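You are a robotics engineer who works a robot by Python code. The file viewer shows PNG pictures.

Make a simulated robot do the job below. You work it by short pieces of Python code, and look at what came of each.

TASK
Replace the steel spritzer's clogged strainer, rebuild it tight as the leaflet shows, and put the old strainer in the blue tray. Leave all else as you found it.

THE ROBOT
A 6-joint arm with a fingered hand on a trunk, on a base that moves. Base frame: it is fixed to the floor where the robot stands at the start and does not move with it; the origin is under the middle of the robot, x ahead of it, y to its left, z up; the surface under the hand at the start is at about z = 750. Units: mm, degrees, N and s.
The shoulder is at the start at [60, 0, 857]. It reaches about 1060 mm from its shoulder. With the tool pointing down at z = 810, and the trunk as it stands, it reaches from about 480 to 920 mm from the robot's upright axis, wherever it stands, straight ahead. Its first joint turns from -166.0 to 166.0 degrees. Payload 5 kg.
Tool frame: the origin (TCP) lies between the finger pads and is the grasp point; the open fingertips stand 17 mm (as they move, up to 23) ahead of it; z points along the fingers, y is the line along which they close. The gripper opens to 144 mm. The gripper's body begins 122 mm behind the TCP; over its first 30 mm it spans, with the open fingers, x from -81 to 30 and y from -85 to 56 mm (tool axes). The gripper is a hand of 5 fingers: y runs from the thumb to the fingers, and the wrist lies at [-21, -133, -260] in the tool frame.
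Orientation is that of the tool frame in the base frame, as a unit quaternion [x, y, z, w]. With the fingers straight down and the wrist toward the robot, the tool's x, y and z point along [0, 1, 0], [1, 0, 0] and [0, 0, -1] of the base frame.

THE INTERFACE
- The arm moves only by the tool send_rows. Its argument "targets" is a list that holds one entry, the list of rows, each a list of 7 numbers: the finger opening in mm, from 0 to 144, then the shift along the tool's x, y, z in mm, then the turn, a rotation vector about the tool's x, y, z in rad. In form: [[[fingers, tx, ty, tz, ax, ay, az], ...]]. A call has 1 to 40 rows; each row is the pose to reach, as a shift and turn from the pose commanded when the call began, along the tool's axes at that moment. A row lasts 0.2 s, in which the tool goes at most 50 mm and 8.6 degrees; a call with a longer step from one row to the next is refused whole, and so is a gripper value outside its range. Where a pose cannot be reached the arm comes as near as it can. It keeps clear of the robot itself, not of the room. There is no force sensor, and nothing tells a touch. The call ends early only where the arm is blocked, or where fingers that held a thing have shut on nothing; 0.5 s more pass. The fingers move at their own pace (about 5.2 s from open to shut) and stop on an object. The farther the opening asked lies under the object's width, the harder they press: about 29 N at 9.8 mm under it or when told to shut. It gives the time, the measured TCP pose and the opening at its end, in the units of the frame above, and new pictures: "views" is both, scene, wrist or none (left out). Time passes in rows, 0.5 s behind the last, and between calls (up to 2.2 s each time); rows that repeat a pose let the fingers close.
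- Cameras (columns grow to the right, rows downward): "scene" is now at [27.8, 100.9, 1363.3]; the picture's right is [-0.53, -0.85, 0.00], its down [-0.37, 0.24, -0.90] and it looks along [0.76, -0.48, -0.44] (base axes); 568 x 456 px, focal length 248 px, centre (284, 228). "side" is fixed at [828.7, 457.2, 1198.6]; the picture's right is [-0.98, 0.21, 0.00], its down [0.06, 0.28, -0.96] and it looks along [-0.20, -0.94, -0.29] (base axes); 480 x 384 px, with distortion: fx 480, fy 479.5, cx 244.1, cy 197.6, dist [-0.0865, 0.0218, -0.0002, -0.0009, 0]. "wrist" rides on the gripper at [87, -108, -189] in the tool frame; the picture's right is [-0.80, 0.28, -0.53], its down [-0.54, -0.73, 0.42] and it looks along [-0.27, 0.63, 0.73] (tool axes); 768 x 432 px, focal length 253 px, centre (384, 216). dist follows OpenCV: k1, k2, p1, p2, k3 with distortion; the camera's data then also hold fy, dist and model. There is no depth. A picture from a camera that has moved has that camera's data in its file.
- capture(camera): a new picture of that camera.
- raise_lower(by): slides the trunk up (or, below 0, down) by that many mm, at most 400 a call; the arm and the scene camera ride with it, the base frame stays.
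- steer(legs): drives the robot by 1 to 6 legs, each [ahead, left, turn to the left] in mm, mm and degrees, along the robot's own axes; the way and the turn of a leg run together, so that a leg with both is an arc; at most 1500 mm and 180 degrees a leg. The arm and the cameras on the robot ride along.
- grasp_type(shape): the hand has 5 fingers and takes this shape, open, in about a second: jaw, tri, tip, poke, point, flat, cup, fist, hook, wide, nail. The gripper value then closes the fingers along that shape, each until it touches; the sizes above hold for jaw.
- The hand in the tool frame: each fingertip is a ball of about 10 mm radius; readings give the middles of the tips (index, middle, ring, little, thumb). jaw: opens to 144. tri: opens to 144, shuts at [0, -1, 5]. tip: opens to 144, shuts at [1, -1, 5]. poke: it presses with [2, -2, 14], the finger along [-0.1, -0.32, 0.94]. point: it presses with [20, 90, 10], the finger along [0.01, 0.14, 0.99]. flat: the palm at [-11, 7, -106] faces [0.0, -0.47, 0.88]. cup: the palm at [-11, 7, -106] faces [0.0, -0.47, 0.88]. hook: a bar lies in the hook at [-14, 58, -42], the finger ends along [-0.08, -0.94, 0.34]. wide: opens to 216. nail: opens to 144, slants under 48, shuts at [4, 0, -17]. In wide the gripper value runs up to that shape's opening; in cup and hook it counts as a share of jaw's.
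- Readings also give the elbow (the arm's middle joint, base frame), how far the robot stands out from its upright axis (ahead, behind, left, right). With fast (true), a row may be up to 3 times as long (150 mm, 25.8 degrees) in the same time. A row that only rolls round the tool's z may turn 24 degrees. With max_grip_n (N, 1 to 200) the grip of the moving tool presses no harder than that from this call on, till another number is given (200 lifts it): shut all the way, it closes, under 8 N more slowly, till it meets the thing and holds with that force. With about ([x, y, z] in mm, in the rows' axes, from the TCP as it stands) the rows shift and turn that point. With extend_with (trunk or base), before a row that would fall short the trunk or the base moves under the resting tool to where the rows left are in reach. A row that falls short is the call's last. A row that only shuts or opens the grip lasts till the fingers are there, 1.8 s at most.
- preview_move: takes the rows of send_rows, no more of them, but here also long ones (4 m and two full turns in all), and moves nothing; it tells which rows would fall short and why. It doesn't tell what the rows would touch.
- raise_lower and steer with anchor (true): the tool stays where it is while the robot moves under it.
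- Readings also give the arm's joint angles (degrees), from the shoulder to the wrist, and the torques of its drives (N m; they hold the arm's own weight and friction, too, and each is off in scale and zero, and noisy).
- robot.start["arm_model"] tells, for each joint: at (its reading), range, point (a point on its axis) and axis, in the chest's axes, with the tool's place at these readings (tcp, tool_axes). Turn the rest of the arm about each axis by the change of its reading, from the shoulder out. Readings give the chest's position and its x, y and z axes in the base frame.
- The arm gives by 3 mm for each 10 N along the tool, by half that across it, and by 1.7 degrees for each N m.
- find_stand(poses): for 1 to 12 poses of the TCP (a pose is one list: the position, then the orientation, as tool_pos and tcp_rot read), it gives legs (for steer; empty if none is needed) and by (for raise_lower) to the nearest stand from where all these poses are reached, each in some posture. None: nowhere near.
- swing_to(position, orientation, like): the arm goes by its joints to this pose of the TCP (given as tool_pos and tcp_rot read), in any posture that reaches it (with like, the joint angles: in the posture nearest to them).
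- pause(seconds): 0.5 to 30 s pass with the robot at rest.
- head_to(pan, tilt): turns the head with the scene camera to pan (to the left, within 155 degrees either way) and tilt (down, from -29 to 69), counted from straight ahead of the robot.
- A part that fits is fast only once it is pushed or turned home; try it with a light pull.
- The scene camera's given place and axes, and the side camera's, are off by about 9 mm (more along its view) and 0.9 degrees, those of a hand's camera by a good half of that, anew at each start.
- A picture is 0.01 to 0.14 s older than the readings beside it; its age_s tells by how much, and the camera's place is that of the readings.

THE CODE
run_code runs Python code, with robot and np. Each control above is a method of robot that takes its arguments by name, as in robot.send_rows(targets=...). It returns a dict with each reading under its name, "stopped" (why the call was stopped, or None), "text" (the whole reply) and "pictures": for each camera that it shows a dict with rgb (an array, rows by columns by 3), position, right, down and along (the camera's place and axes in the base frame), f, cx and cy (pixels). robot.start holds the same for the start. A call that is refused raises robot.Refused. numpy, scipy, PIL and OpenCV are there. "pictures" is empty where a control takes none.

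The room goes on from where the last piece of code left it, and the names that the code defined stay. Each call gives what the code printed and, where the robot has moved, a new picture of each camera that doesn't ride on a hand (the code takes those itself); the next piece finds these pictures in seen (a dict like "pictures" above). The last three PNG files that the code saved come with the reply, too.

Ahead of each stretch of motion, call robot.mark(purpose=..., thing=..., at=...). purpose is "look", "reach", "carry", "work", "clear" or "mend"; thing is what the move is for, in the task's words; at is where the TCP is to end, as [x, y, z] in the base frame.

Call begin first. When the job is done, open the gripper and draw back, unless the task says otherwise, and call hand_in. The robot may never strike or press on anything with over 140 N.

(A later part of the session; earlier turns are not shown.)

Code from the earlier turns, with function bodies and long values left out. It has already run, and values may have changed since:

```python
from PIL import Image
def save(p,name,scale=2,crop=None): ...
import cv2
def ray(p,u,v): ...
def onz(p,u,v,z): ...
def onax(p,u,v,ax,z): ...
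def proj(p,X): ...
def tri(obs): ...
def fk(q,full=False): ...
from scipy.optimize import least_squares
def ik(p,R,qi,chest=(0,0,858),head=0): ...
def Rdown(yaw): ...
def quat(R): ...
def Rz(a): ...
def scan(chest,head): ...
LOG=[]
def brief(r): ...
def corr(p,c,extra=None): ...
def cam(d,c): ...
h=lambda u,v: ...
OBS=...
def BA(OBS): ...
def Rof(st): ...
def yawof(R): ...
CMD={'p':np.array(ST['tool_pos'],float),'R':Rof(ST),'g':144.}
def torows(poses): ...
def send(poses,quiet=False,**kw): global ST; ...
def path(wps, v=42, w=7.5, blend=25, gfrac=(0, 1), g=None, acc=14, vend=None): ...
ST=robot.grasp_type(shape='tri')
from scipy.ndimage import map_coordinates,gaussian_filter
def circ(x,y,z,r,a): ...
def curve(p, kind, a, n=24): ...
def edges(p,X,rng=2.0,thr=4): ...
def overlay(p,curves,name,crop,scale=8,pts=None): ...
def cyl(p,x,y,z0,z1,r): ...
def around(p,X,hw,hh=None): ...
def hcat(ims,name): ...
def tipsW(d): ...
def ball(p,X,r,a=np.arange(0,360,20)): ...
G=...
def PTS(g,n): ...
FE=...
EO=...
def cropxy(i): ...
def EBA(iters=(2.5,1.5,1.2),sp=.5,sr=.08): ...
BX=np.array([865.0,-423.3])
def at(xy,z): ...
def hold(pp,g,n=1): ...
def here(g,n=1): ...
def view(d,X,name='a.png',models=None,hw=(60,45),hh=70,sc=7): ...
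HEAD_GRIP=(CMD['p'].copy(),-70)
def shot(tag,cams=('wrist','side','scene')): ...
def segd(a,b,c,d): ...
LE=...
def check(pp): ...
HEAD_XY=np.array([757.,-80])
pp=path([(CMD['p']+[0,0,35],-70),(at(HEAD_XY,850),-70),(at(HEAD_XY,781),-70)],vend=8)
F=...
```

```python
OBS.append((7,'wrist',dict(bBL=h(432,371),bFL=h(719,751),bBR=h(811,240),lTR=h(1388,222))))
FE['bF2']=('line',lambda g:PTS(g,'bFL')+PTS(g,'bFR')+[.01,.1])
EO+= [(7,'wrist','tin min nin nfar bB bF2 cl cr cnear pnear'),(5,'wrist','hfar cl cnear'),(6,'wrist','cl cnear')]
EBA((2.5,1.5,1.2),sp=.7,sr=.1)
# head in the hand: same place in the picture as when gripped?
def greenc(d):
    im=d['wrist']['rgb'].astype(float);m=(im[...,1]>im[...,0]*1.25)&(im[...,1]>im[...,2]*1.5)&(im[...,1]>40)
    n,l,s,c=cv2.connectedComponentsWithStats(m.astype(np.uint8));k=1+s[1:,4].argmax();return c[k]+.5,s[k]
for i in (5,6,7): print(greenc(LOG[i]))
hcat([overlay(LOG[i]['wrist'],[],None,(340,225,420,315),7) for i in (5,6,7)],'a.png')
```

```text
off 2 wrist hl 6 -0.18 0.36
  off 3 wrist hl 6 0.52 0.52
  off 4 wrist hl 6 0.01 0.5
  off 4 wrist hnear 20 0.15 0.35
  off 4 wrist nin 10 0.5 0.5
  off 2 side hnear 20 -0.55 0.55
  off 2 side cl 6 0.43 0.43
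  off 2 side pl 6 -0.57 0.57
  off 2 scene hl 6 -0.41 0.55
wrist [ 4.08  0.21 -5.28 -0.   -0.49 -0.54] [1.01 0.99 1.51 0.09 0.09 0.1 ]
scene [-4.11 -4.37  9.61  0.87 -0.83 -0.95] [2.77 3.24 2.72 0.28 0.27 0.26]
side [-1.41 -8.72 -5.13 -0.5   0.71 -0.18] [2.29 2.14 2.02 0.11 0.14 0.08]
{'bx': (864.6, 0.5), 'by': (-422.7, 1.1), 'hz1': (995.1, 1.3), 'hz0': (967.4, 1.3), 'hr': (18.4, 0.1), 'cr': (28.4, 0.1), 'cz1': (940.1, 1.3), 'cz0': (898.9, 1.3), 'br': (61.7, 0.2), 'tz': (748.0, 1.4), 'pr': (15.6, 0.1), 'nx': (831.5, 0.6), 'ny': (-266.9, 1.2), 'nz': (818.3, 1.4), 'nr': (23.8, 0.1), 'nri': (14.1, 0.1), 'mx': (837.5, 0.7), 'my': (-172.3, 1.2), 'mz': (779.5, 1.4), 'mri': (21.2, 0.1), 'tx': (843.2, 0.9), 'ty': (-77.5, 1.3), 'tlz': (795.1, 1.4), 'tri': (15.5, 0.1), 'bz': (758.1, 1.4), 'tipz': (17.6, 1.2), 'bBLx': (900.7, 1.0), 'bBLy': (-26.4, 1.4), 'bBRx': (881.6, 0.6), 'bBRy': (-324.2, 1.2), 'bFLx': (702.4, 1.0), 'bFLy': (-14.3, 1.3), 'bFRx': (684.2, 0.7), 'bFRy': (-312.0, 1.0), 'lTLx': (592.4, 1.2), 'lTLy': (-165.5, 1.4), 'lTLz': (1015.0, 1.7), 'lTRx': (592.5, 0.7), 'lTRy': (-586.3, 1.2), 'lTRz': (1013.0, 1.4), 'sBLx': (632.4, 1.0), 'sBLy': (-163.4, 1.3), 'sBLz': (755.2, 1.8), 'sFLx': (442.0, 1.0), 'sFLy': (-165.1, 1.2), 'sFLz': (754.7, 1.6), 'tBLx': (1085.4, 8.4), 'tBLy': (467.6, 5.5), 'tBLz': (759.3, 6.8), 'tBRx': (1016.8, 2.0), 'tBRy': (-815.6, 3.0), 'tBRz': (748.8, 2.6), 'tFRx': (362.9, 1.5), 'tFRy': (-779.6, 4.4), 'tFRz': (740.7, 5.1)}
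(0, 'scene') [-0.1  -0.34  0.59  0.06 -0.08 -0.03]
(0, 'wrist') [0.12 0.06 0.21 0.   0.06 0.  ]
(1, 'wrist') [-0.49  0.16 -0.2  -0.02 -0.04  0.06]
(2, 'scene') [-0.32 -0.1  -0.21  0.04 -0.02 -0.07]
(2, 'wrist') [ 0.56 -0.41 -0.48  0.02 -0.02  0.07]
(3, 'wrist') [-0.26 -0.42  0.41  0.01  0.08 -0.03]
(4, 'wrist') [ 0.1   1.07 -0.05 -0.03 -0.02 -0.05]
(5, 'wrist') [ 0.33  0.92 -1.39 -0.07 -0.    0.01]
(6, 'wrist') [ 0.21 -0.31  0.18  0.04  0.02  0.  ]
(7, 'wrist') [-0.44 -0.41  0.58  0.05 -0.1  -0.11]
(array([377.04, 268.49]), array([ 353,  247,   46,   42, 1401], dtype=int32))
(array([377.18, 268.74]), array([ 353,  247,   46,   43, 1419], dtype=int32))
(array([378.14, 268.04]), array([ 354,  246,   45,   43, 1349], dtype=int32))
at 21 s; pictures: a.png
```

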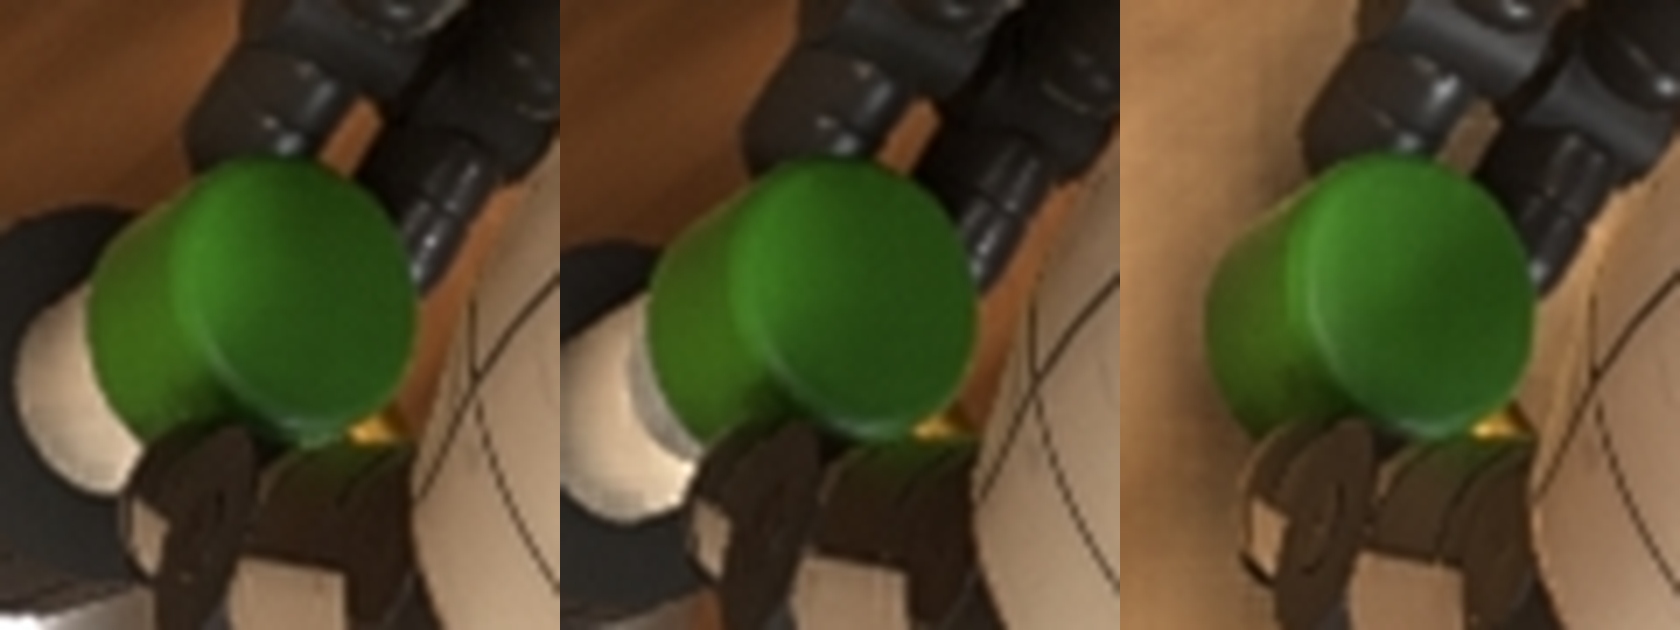

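```python
CMD['p']=CMD['p']+[-2.2,-.3,2.0];HEAD_GRIP=(HEAD_GRIP[0]+[-2.2,-.3,2.0],-70)
BX=np.array([864.6,-422.7])
HEAD_PUT=at(CMD['p'],777.8)
send(hold(path([(HEAD_PUT,-70)],v=3,acc=3),56))
F=shot('head released')
pp=path([(at(HEAD_PUT,860),-70),(at(BX+[-10,30],1035),-95),(at(BX,1015),-100),(at(BX,932),-100)],g=78,vend=9,blend=40)
for p,R,g in pp: print(p,round(yawof(R)))
check(pp)
print(robot.preview_move(targets=[torows(pp+[(at(BX,932),Rdown(y),78) for y in range(-90,41,10)])])['text'])
p=cam(F,'wrist');overlay(p,cyl(p,HEAD_PUT[0]+1,HEAD_PUT[1],758,785.5,18.4),'a.png',(320,210,440,330),8)
```

```text
rows 3 stopped None t 23.0 pos [754.6, -81.2, 778.0] yaw -69.9 err [-0.2 -0.9  0.2] [-0.11 -0.02  0.15] w 55.8
   q [-48.8, 29.0, 0.0, 101.8, -63.8, 68.1, 98.2] tau [-0.1, -27.9, -0.15, -13.54, -1.61, 0.4, -0.21] chest [123.9, -109.4, 987.6] 
   tips [[12.8, 37.8, 6.4], [-11.8, 38.6, 4.9], [-34.9, -10.7, -78.7], [-52.3, -10.3, -89.9], [-0.4, -39.5, 3.8]]
log 8 head released
[754.8  -80.3  791.34] -70
[754.8  -80.3  818.41] -70
[757.35 -88.3  853.98] -70
[ 765.44 -113.61  878.66] -73
[ 776.34 -147.73  897.78] -75
[ 787.25 -181.86  916.89] -78
[ 798.15 -215.99  936.01] -81
[ 809.05 -250.12  955.13] -84
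[ 819.95 -284.25  974.25] -86
[ 830.86 -318.38  993.37] -89
[ 841.76 -352.51 1012.49] -92
[ 852.66 -386.57 1029.83] -95
[ 862.75 -417.16 1015.81] -99
[ 864.6  -422.7   984.21] -100
[ 864.6  -422.7   958.11] -100
[ 864.6 -422.7  940.7] -100
[ 864.6 -422.7  932. ] -100
clear (85, 'palm', 2, 0) ikerr 0.0 maxdq 14 minj6 69 q [-18.  50.   0.  45. -69. 102.  59.]
every row is in reach
fingertips at the last pose, as now bent (base frame): [[887.0, -389.0, 926.0], [902.0, -408.0, 927.0], [879.0, -457.0, 1011.0], [890.0, -470.0, 1022.0], [835.0, -449.0, 928.0]]
at 23 s; pictures: scene, side, a.png
```

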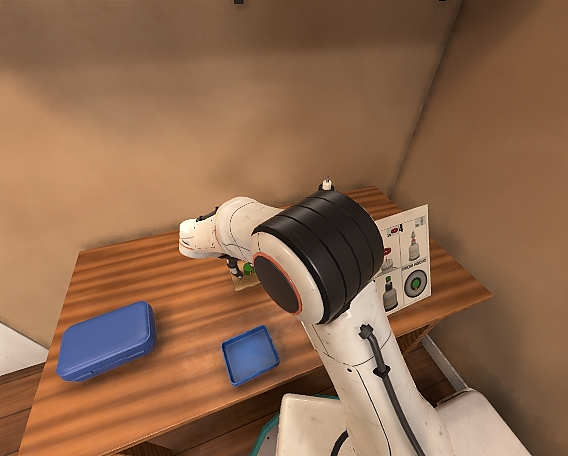

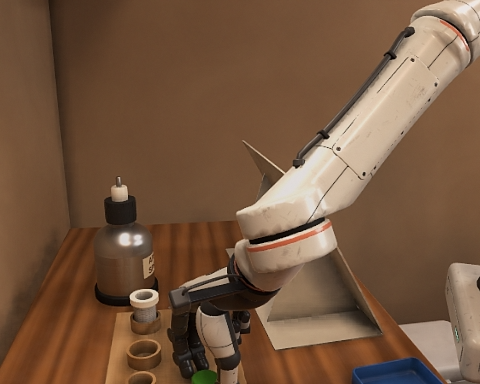

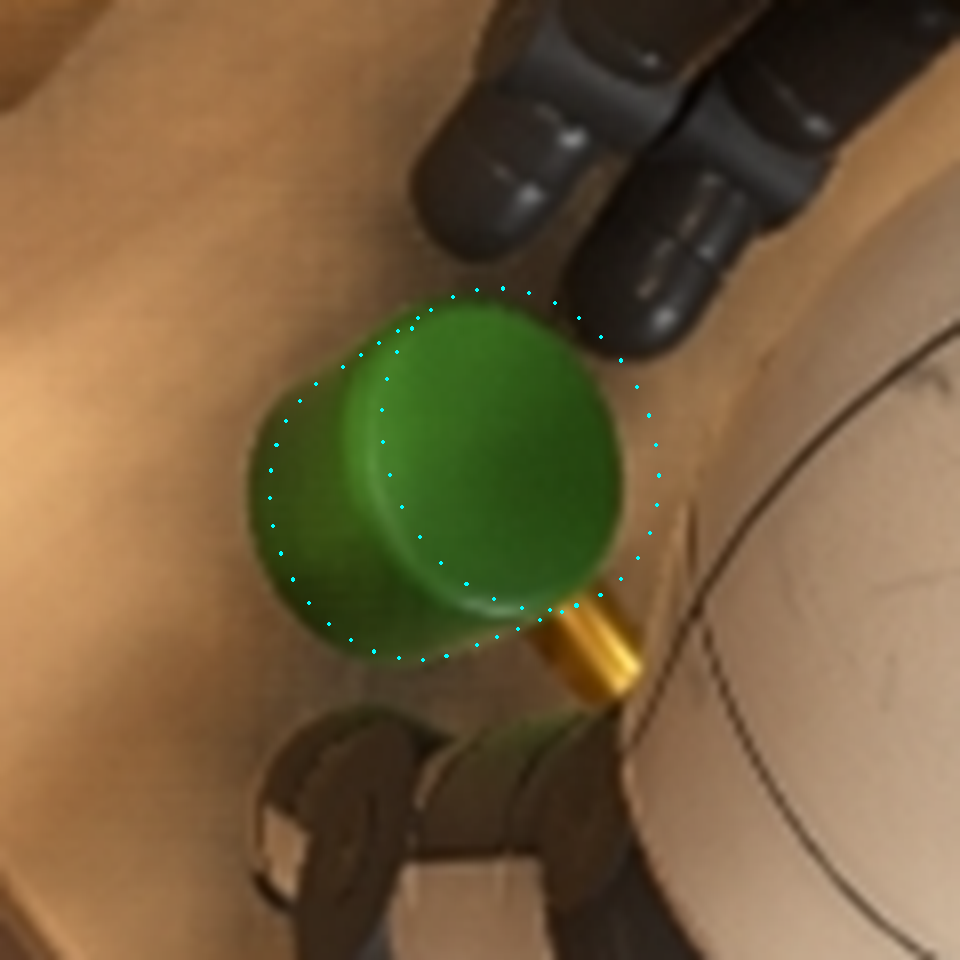

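```python
robot.mark(purpose='reach',thing='black collar of the spritzer',at=[865,-423,932])
send(pp)
F=shot('round collar')
MB=lambda:[(G['bx'],G['by'],G['cz1'],965,15.6),(G['bx'],G['by'],G['cz0'],G['cz1'],G['cr']),(G['bx'],G['by'],965,985,5)]
view(F,at(BX,925),models=MB(),hw=(70,45))
save(F['wrist'],'b.png',2)
```

```text
rows 17 stopped None t 26.8 pos [864.6, -422.6, 931.1] yaw -100.0 err [ 0.   0.1 -0.9] [0.   0.   0.02] w 75.5
   q [-17.7, 49.1, 0.0, 45.8, -68.8, 102.2, 59.6] tau [0.4, -37.77, 0.44, -16.09, -2.27, -1.07, -0.23] chest [125.5, -112.0, 986.7] 
   tips [[11.9, 49.3, 5.8], [-12.4, 48.9, 4.9], [-35.2, -10.7, -77.5], [-51.4, -10.7, -88.0], [0.0, -49.7, 4.4]]
log 9 round collar
at 27 s; pictures: scene, side, a.png, b.png
```

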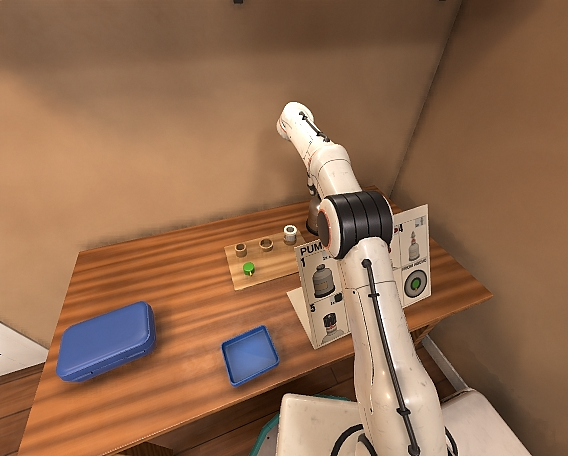

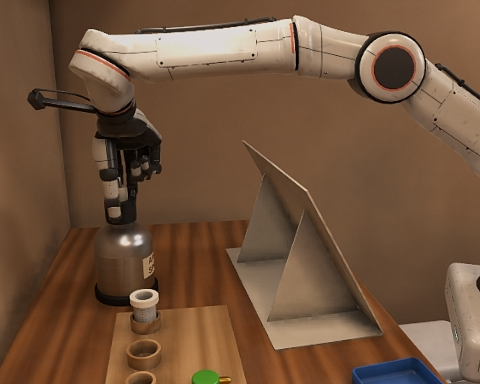

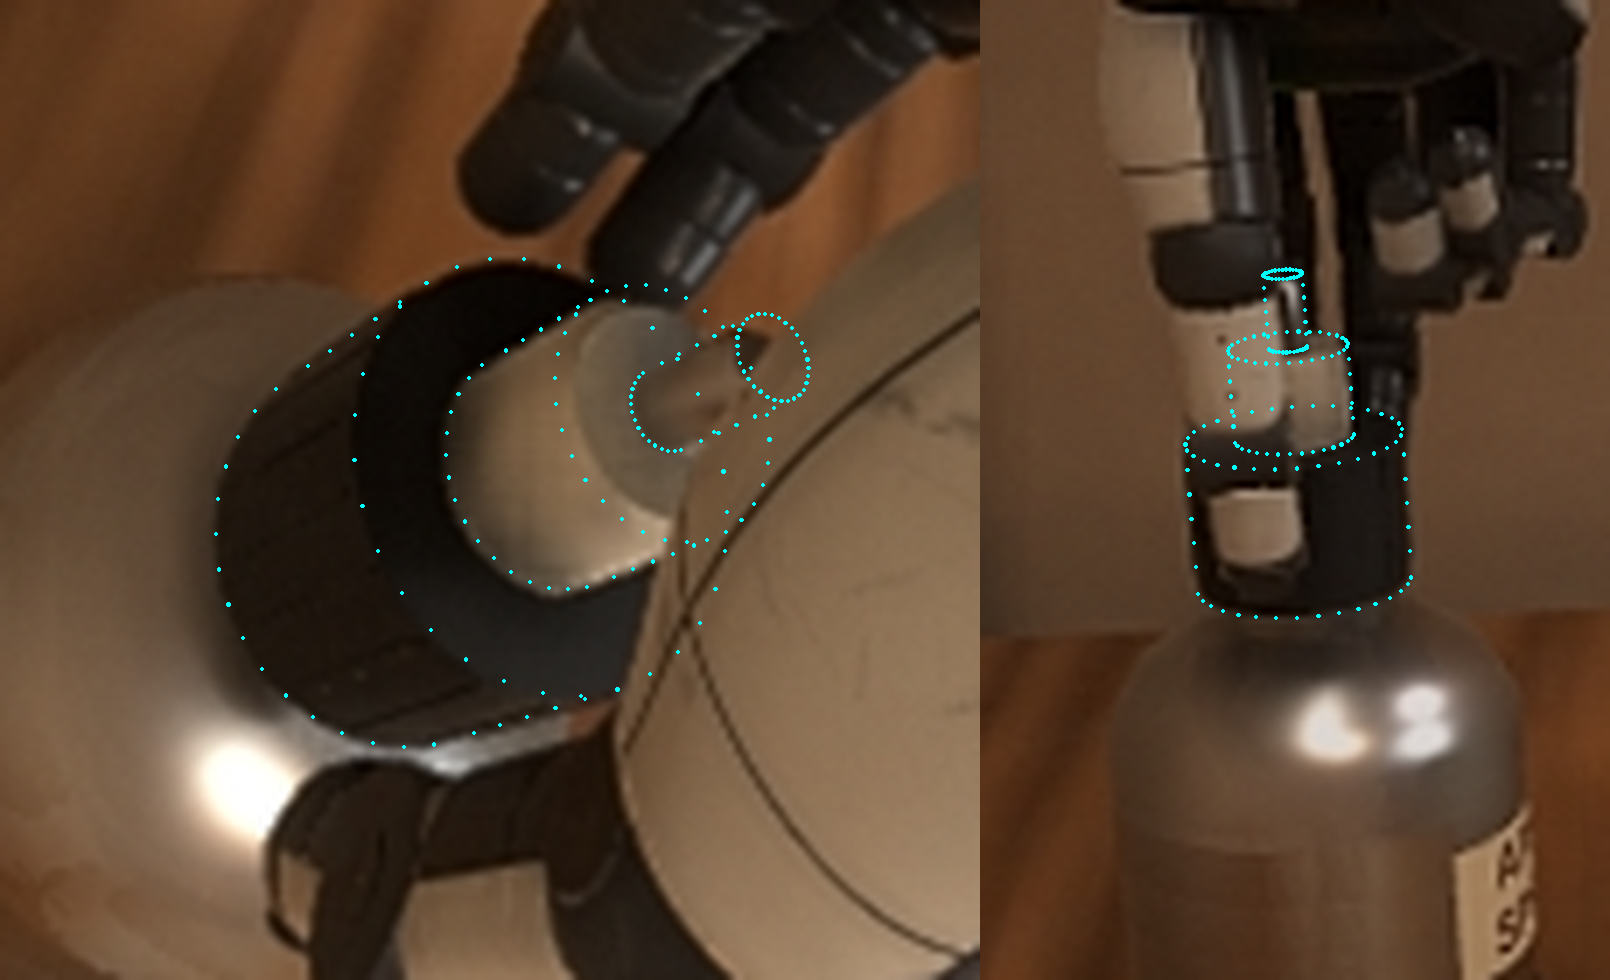

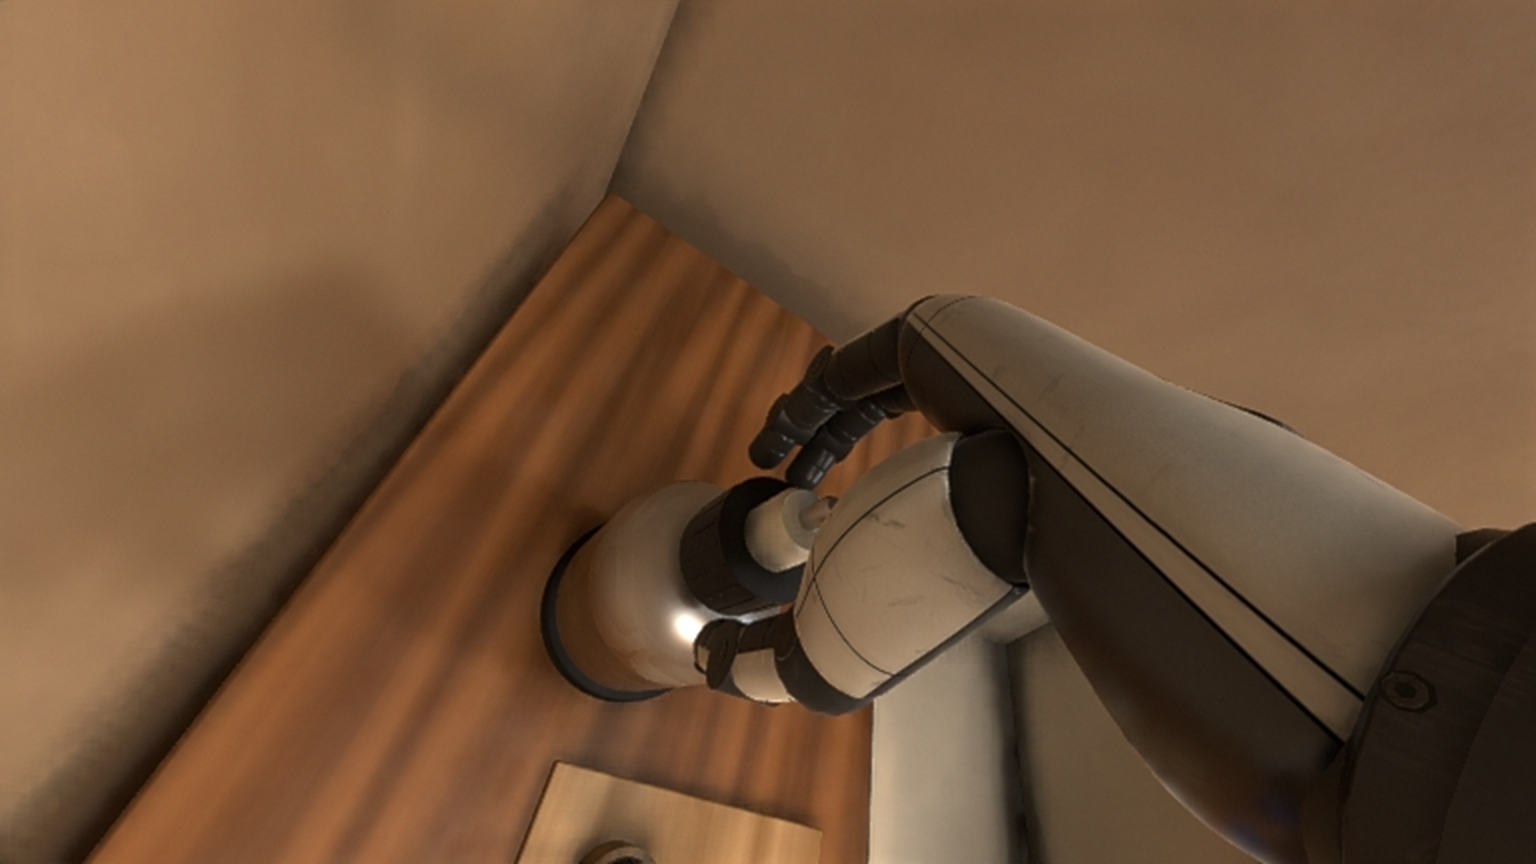

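```python
def turn(y0,y1,z0,z1,g,step=8,xy=None):
    xy=BX if xy is None else xy
    n=int(np.ceil(abs(y1-y0)/step));return [(at(xy,z0+(z1-z0)*k/n),Rdown(y0+(y1-y0)*k/n),g) for k in range(1,n+1)]
robot.mark(purpose='work',thing='black collar of the spritzer',at=[865,-423,932])
send(here(0,1)+turn(-100,-80,932,932,0,5),max_grip_n=200)
F=shot('collar 20')
view(F,at(BX,925),models=MB(),hw=(70,45))
hcat([overlay(LOG[i]['side'],[],None,(85,170,170,310),7) for i in (9,len(LOG)-1)],'b.png')
```

```text
rows 5 stopped None t 29.6 pos [866.4, -422.2, 930.8] yaw -80.0 err [ 1.8  0.5 -1.2] [ 0.09  0.24 -0.02] w 45.3
   q [-16.3, 39.1, 0.0, 62.5, -59.3, 79.1, 55.5] tau [3.05, -34.94, 0.27, -17.42, -2.97, -1.31, -0.35] chest [125.5, -111.7, 986.7] 
   tips [[12.7, 31.5, 5.4], [-13.2, 33.2, 5.1], [-35.2, -7.0, -93.5], [-52.9, -6.3, -100.7], [-0.2, -36.2, 4.8]]
log 10 collar 20
at 30 s; pictures: scene, side, a.png, b.png
```

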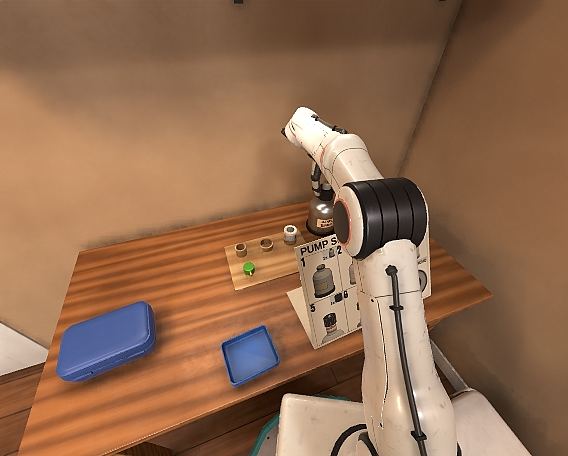

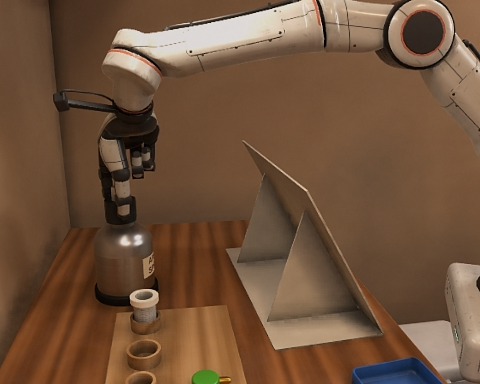

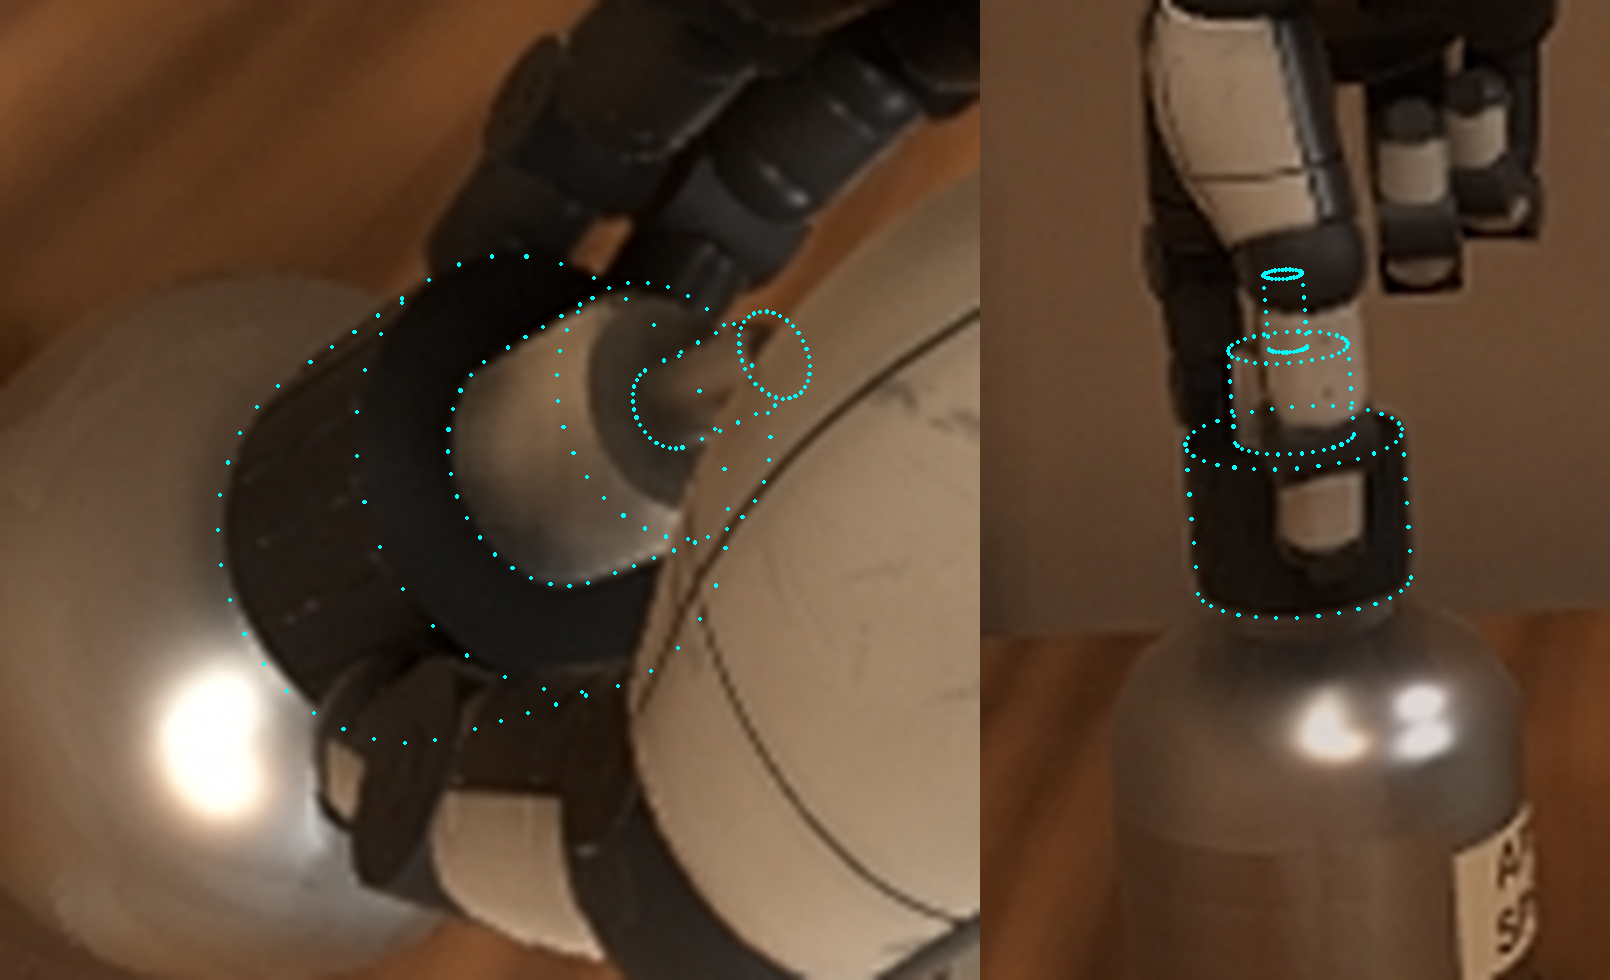

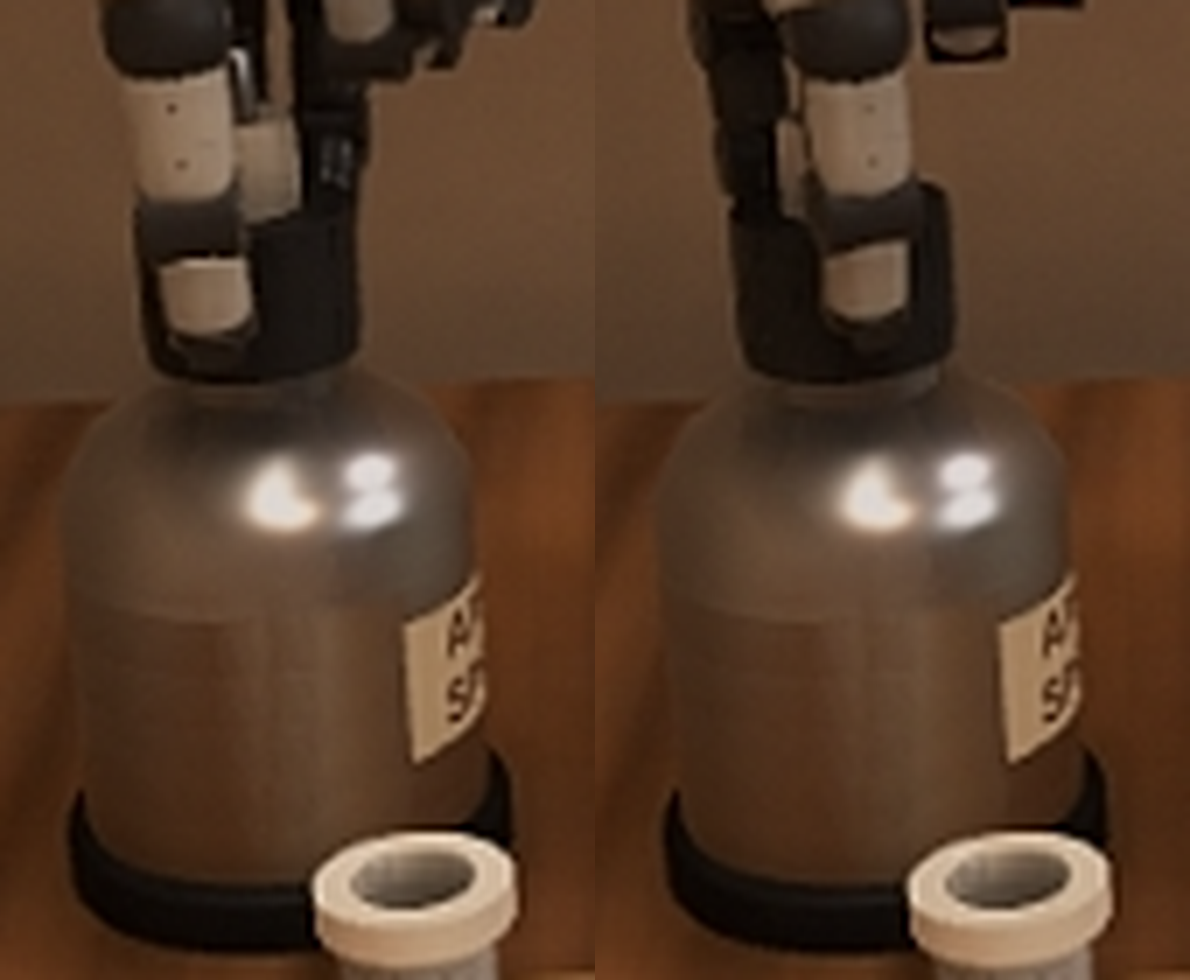

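```python
def unwrap(d,xy,r,z0,z1,a0=-30,a1=210,c='wrist',sc=6,gain=True):
    p=cam(d,c);A,Z=np.meshgrid(np.radians(np.arange(a0,a1,1/sc)),np.arange(z1,z0,-.2))
    X=np.stack([xy[0]+r*np.cos(A),xy[1]+r*np.sin(A),Z],-1)
    uv=proj(p,X.reshape(-1,3)).reshape(A.shape+(2,)).astype(np.float32)-.5
    im=cv2.remap(p['rgb'].astype(np.float32).mean(2),uv[...,0],uv[...,1],cv2.INTER_CUBIC)
    dd=p['position'][:2]-xy;vis=(np.cos(A)*dd[0]+np.sin(A)*dd[1])>r*1.6
    lo=gaussian_filter(im,25);im=np.clip(128+400*(im-lo)/(lo+8),0,255)
    return (im*vis).astype(np.uint8)
Image.fromarray(np.vstack([unwrap(LOG[i],BX,28.2,900,939) for i in (5,6,9,10)])).save('a.png')
```

```text
at 30 s; pictures: a.png
```

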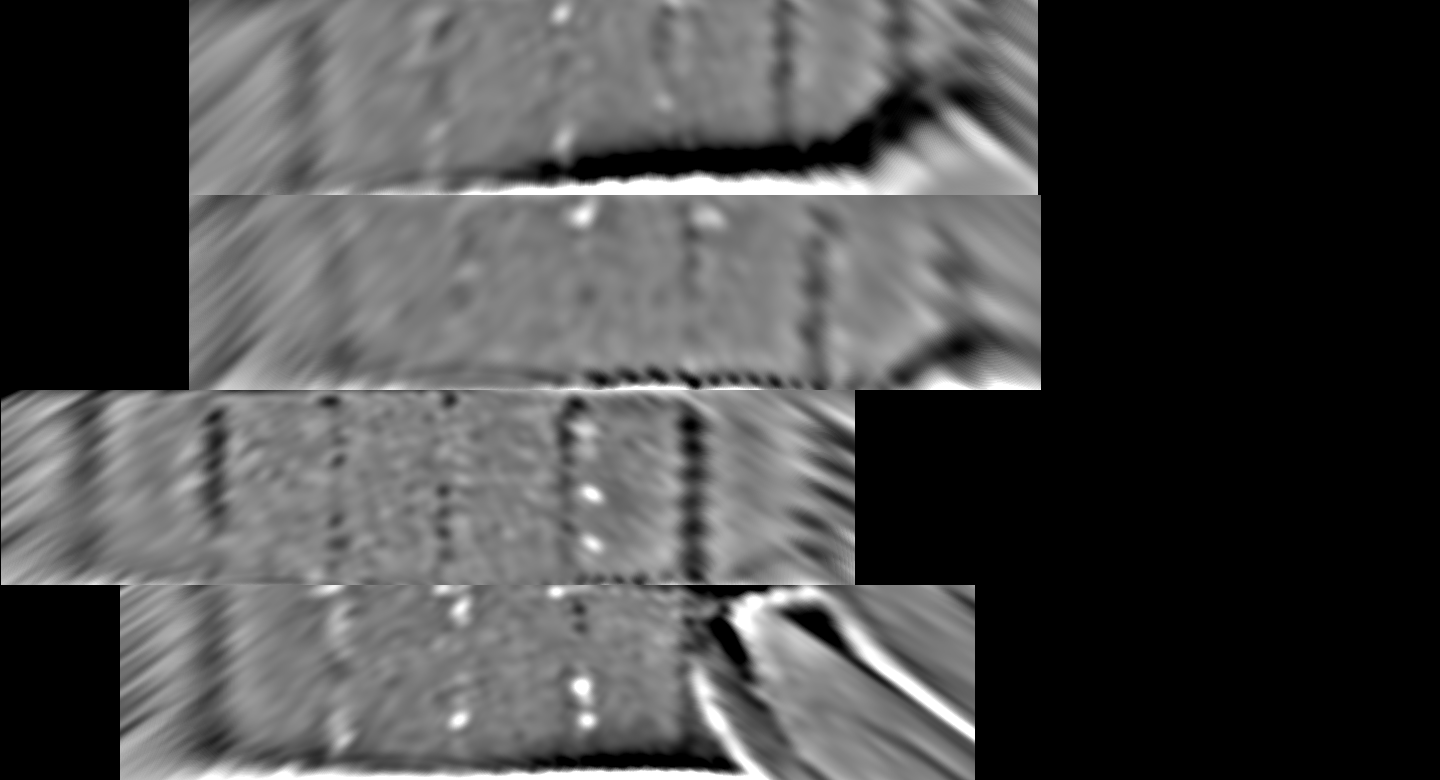

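```python
pp=turn(-80,30,932,934,0,8)
if check(pp):
    send(pp)
    F=shot('collar 130')
    view(F,at(BX,925),models=MB(),hw=(70,45))
    Image.fromarray(np.vstack([unwrap(LOG[i],BX,28.2,900,939,-30,240,sc=5) for i in (9,10,11)])).save('b.png')
    save(F['wrist'],'c.png',2)
```

```text
clear (145, 'cam', 0, 13) ikerr 0.0 maxdq 16 minj6 42 q [  2.  45.   0.  53.  13.  79. -94.]
rows 14 stopped None t 32.9 pos [864.8, -422.0, 931.7] yaw 30.0 err [ 0.2  0.7 -2.3] [-0.06 -0.1  -0.  ] w 44.9
   q [2.4, 44.3, 0.0, 53.9, 13.1, 78.8, -94.4] tau [2.84, -38.65, 0.57, -19.65, 2.29, -0.26, -0.39] chest [125.5, -112.3, 986.7] 
   tips [[12.6, 32.8, 5.5], [-11.5, 33.7, 5.3], [-36.1, -6.4, -93.4], [-52.9, -6.3, -100.7], [-0.2, -36.2, 4.8]]
log 11 collar 130
at 33 s; pictures: scene, side, a.png, b.png, c.png
```

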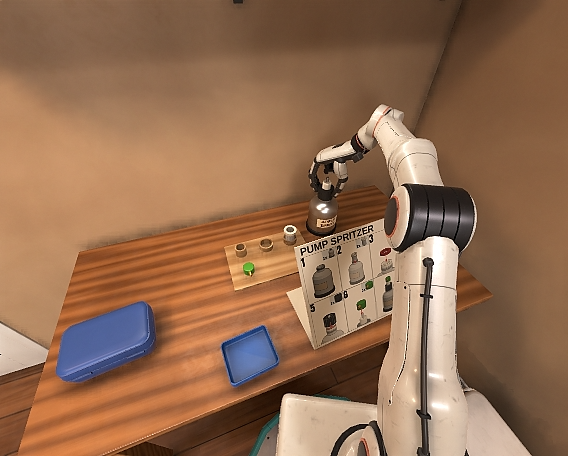

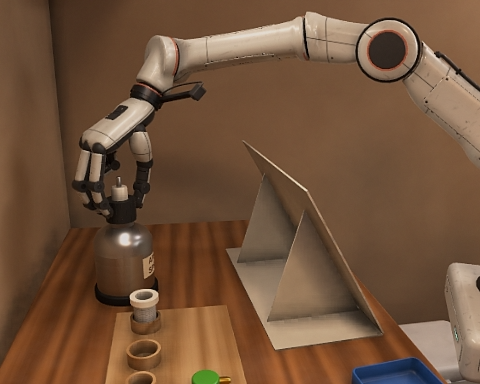

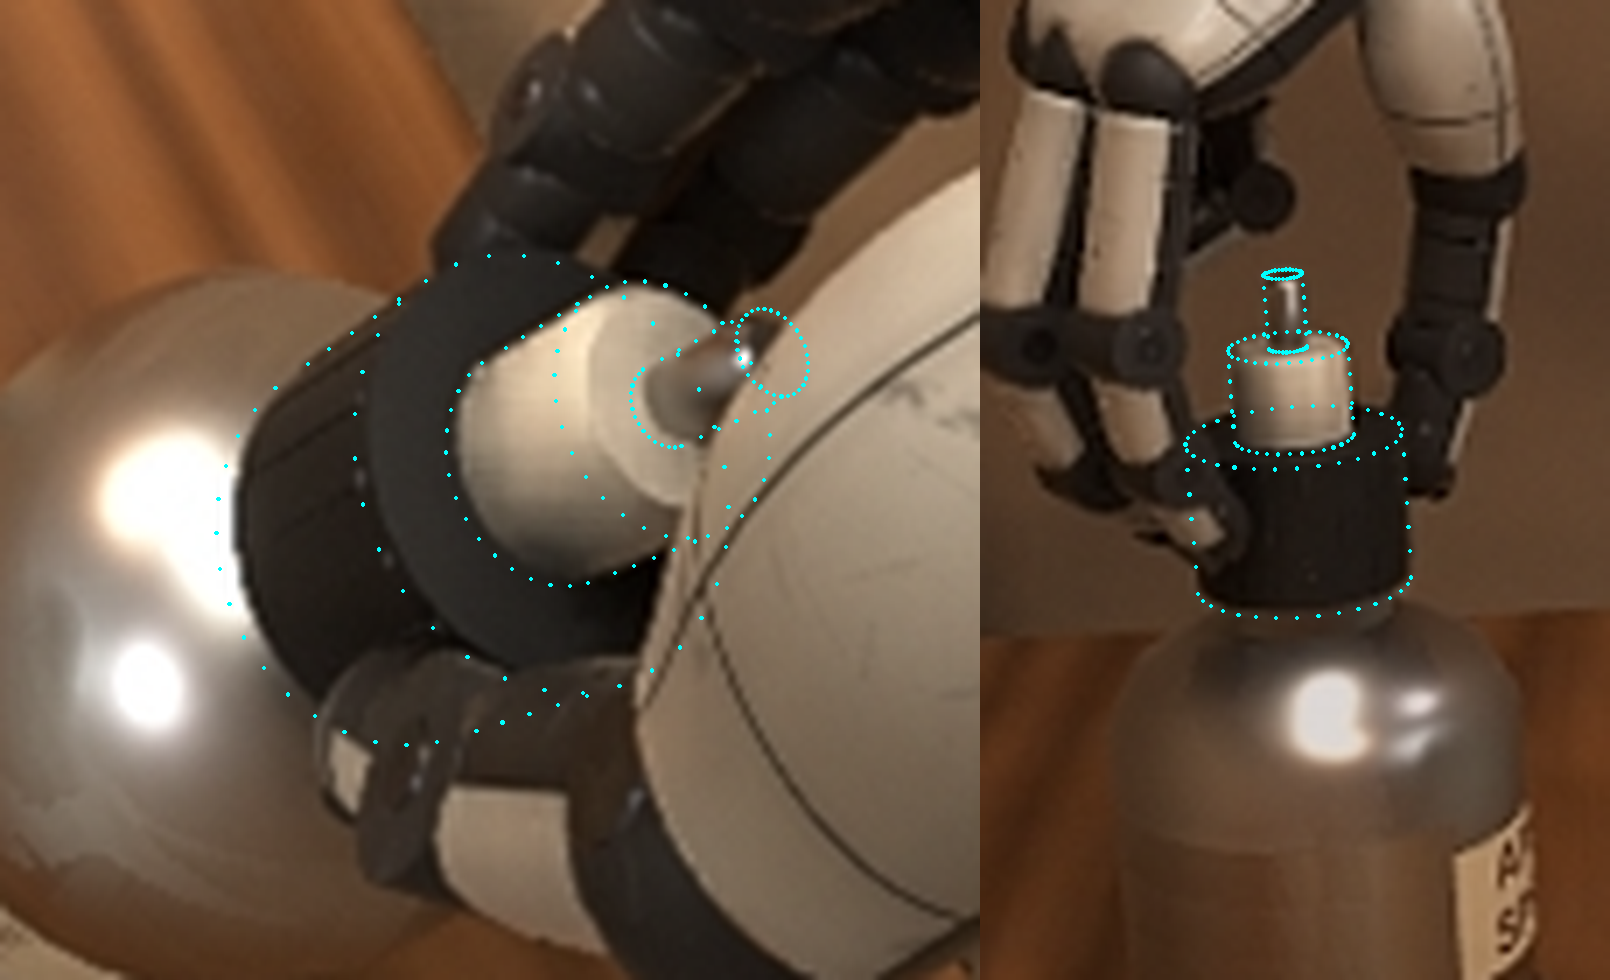

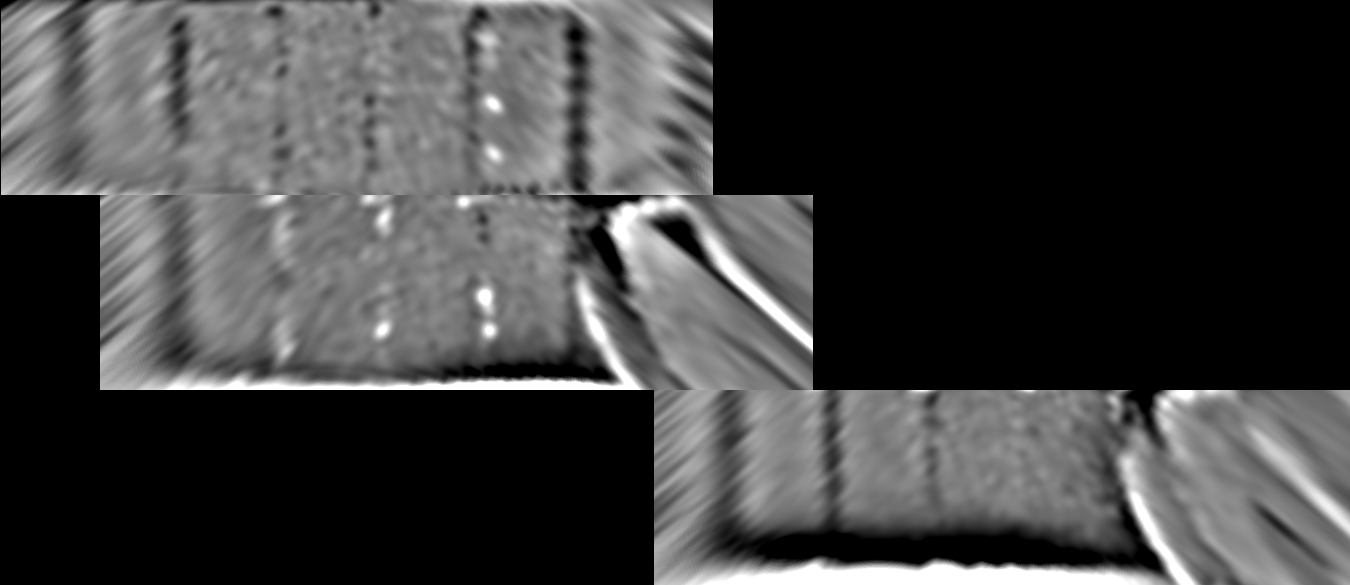

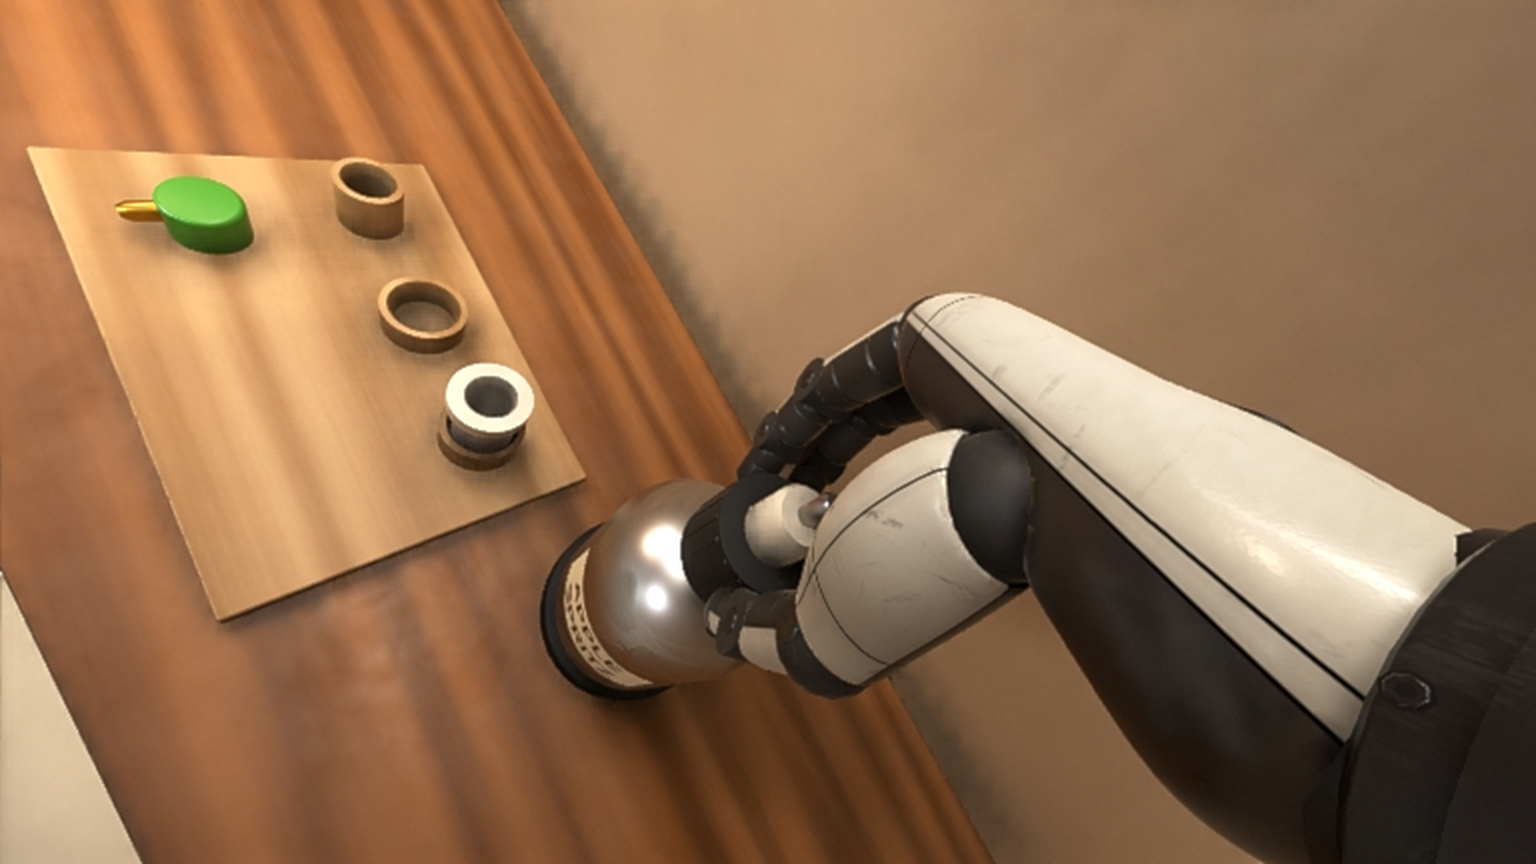

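```python
OBS.append((11,'wrist',dict(bBL=h(422,164),bFL=h(27,147),bBR=h(585,477),bFR=h(219,619))))
OBS.append((9,'wrist',dict(bBR=h(556,761),bFR=h(822,830),tBR=h(612,192))))
EO+=[(11,'wrist','tin min nin nfar bB bF bR base'),(9,'wrist','cl cnear pnear bR')]
EBA((2.5,1.5,1.2),sp=.7,sr=.1)
def fit(d,c,feats,x0,rngs=(3,1.5,1),p=None,prior=None,n=20):
    # feats(x)-> list of (kind,args); c may be one camera or several
    cs=[c] if isinstance(c,str) else c;x=np.array(x0,float)
    ps={k:(p[k] if p and k in p else cam(d,k)) for k in cs}
    F_=lambda x,k:feats(x) if isinstance(c,str) else feats(x)[k]
    for rng in rngs:
        M={k:[edges(ps[k],curve(ps[k],kd,a,6 if kd in('left','right') else n),rng) for kd,a in F_(x,k)] for k in cs}
        def f(y):
            r=[((proj(ps[k],curve(ps[k],kd,a,len(e)))-e)*nn).sum(1)[ok]/.4 for k in cs for (kd,a),(e,nn,ok) in zip(F_(y,k),M[k])]
            return np.concatenate(r+[(y-x0)/(20 if prior is None else np.array(prior))])
        s=least_squares(f,x,loss='soft_l1');x=s.x
    return x,round(float(np.median(abs(s.fun)))*.4,2)
def collarz(d,z0=0):
    return fit(d,'side',lambda x:[('arc',(G['bx'],G['by'],G['cz0']+1+x[0],G['cr'],-30,40)),('arc',(G['bx'],G['by'],G['cz1']+x[1],G['pr'],-60,60))],[z0,z0])
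for i in (0,3,4,7,8,11): print(i,collarz(LOG[i]))
send(path([(CMD['p']+[0,0,3],30)],v=3,acc=3));F=shot('light pull');print(collarz(F,3))
```

```text
off 2 wrist hl 6 -0.19 0.36
  off 3 wrist hl 6 0.53 0.53
  off 4 wrist hl 6 0.01 0.5
  off 4 wrist nin 10 0.58 0.58
  off 2 side hnear 20 -0.5 0.55
  off 2 side cl 6 0.45 0.45
  off 2 side pl 6 -0.6 0.6
  off 2 scene hl 6 -0.42 0.53
  off 9 wrist cl 6 0.6 0.6
wrist [ 3.46  0.02 -5.81  0.01 -0.43 -0.53] [0.85 0.77 1.18 0.07 0.07 0.09]
scene [-4.44 -4.16  9.1   0.88 -0.83 -0.96] [2.74 3.22 2.53 0.28 0.26 0.25]
side [-1.67 -8.39 -6.28 -0.49  0.72 -0.15] [1.98 2.05 1.64 0.1  0.13 0.07]
{'bx': (865.0, 0.4), 'by': (-422.4, 0.6), 'hz1': (995.2, 1.3), 'hz0': (967.4, 1.3), 'hr': (18.4, 0.1), 'cr': (28.4, 0.1), 'cz1': (940.1, 1.3), 'cz0': (899.0, 1.3), 'br': (61.5, 0.2), 'tz': (747.7, 1.4), 'pr': (15.6, 0.1), 'nx': (832.0, 0.5), 'ny': (-266.7, 0.6), 'nz': (818.1, 1.3), 'nr': (23.8, 0.1), 'nri': (14.2, 0.1), 'mx': (838.0, 0.6), 'my': (-172.0, 0.7), 'mz': (779.2, 1.4), 'mri': (21.2, 0.1), 'tx': (843.8, 0.7), 'ty': (-77.2, 0.8), 'tlz': (794.5, 1.4), 'tri': (15.6, 0.1), 'bz': (757.6, 1.4), 'tipz': (17.5, 1.2), 'bBLx': (901.3, 0.9), 'bBLy': (-25.9, 0.9), 'bBRx': (882.1, 0.5), 'bBRy': (-324.1, 0.6), 'bFLx': (702.6, 0.8), 'bFLy': (-13.9, 0.9), 'bFRx': (684.6, 0.5), 'bFRy': (-311.9, 0.6), 'lTLx': (592.5, 1.1), 'lTLy': (-165.2, 1.2), 'lTLz': (1014.8, 1.7), 'lTRx': (592.6, 0.7), 'lTRy': (-586.0, 1.0), 'lTRz': (1013.2, 1.4), 'sBLx': (632.7, 0.8), 'sBLy': (-163.1, 1.1), 'sBLz': (754.6, 1.7), 'sFLx': (442.0, 0.9), 'sFLy': (-164.8, 1.0), 'sFLz': (754.1, 1.6), 'tBLx': (1085.4, 8.3), 'tBLy': (468.2, 5.4), 'tBLz': (759.2, 6.8), 'tBRx': (1017.0, 1.4), 'tBRy': (-815.3, 2.6), 'tBRz': (749.0, 2.3), 'tFRx': (363.1, 1.4), 'tFRy': (-779.7, 4.3), 'tFRz': (740.8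, 5.1)}
(0, 'scene') [-0.07 -0.31  0.52  0.05 -0.08 -0.03]
(0, 'wrist') [ 0.06  0.12  0.34 -0.01  0.04 -0.01]
(1, 'wrist') [-0.55  0.17 -0.14 -0.01 -0.06  0.03]
(2, 'scene') [-0.38 -0.11 -0.16  0.05 -0.02 -0.08]
(2, 'wrist') [ 0.56 -0.38 -0.42  0.02 -0.02  0.05]
(3, 'wrist') [-0.24 -0.34  0.4   0.03  0.07 -0.02]
(4, 'wrist') [ 0.07  1.13 -0.01 -0.03 -0.02 -0.03]
(5, 'wrist') [ 0.31  0.94 -1.4  -0.07 -0.01  0.01]
(6, 'wrist') [ 0.18 -0.31  0.16  0.04  0.02  0.  ]
(7, 'wrist') [-0.64 -0.22  0.66  0.03 -0.12 -0.12]
(9, 'wrist') [ 0.38 -0.13  0.27 -0.    0.04 -0.04]
(11, 'wrist') [-0.1  -0.19 -0.72 -0.    0.01  0.11]
0 (array([-0.34,  0.27]), 0.12)
3 (array([-0.34,  0.28]), 0.1)
4 (array([-0.38,  0.27]), 0.11)
7 (array([-0.38,  0.27]), 0.11)
8 (array([-0.35,  0.25]), 0.1)
11 (array([0.99, 1.56]), 0.1)
rows 1 stopped None t 33.5 pos [864.8, -422.1, 931.9] yaw 30.0 err [ 0.2  0.6 -5.1] [-0.1   0.06 -0.  ] w 44.6
   q [2.4, 44.4, 0.0, 53.6, 12.9, 79.1, -94.4] tau [3.51, -41.92, 0.44, -20.8, 2.92, -0.02, -0.4] chest [125.8, -112.3, 986.6] 
   tips [[12.6, 32.8, 5.5], [-11.7, 34.5, 5.7], [-36.1, -6.4, -93.4], [-52.9, -6.3, -100.7], [0.7, -35.7, 3.9]]
log 12 light pull
(array([1.02, 1.58]), 0.1)
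at 34 s; pictures: scene, side
```

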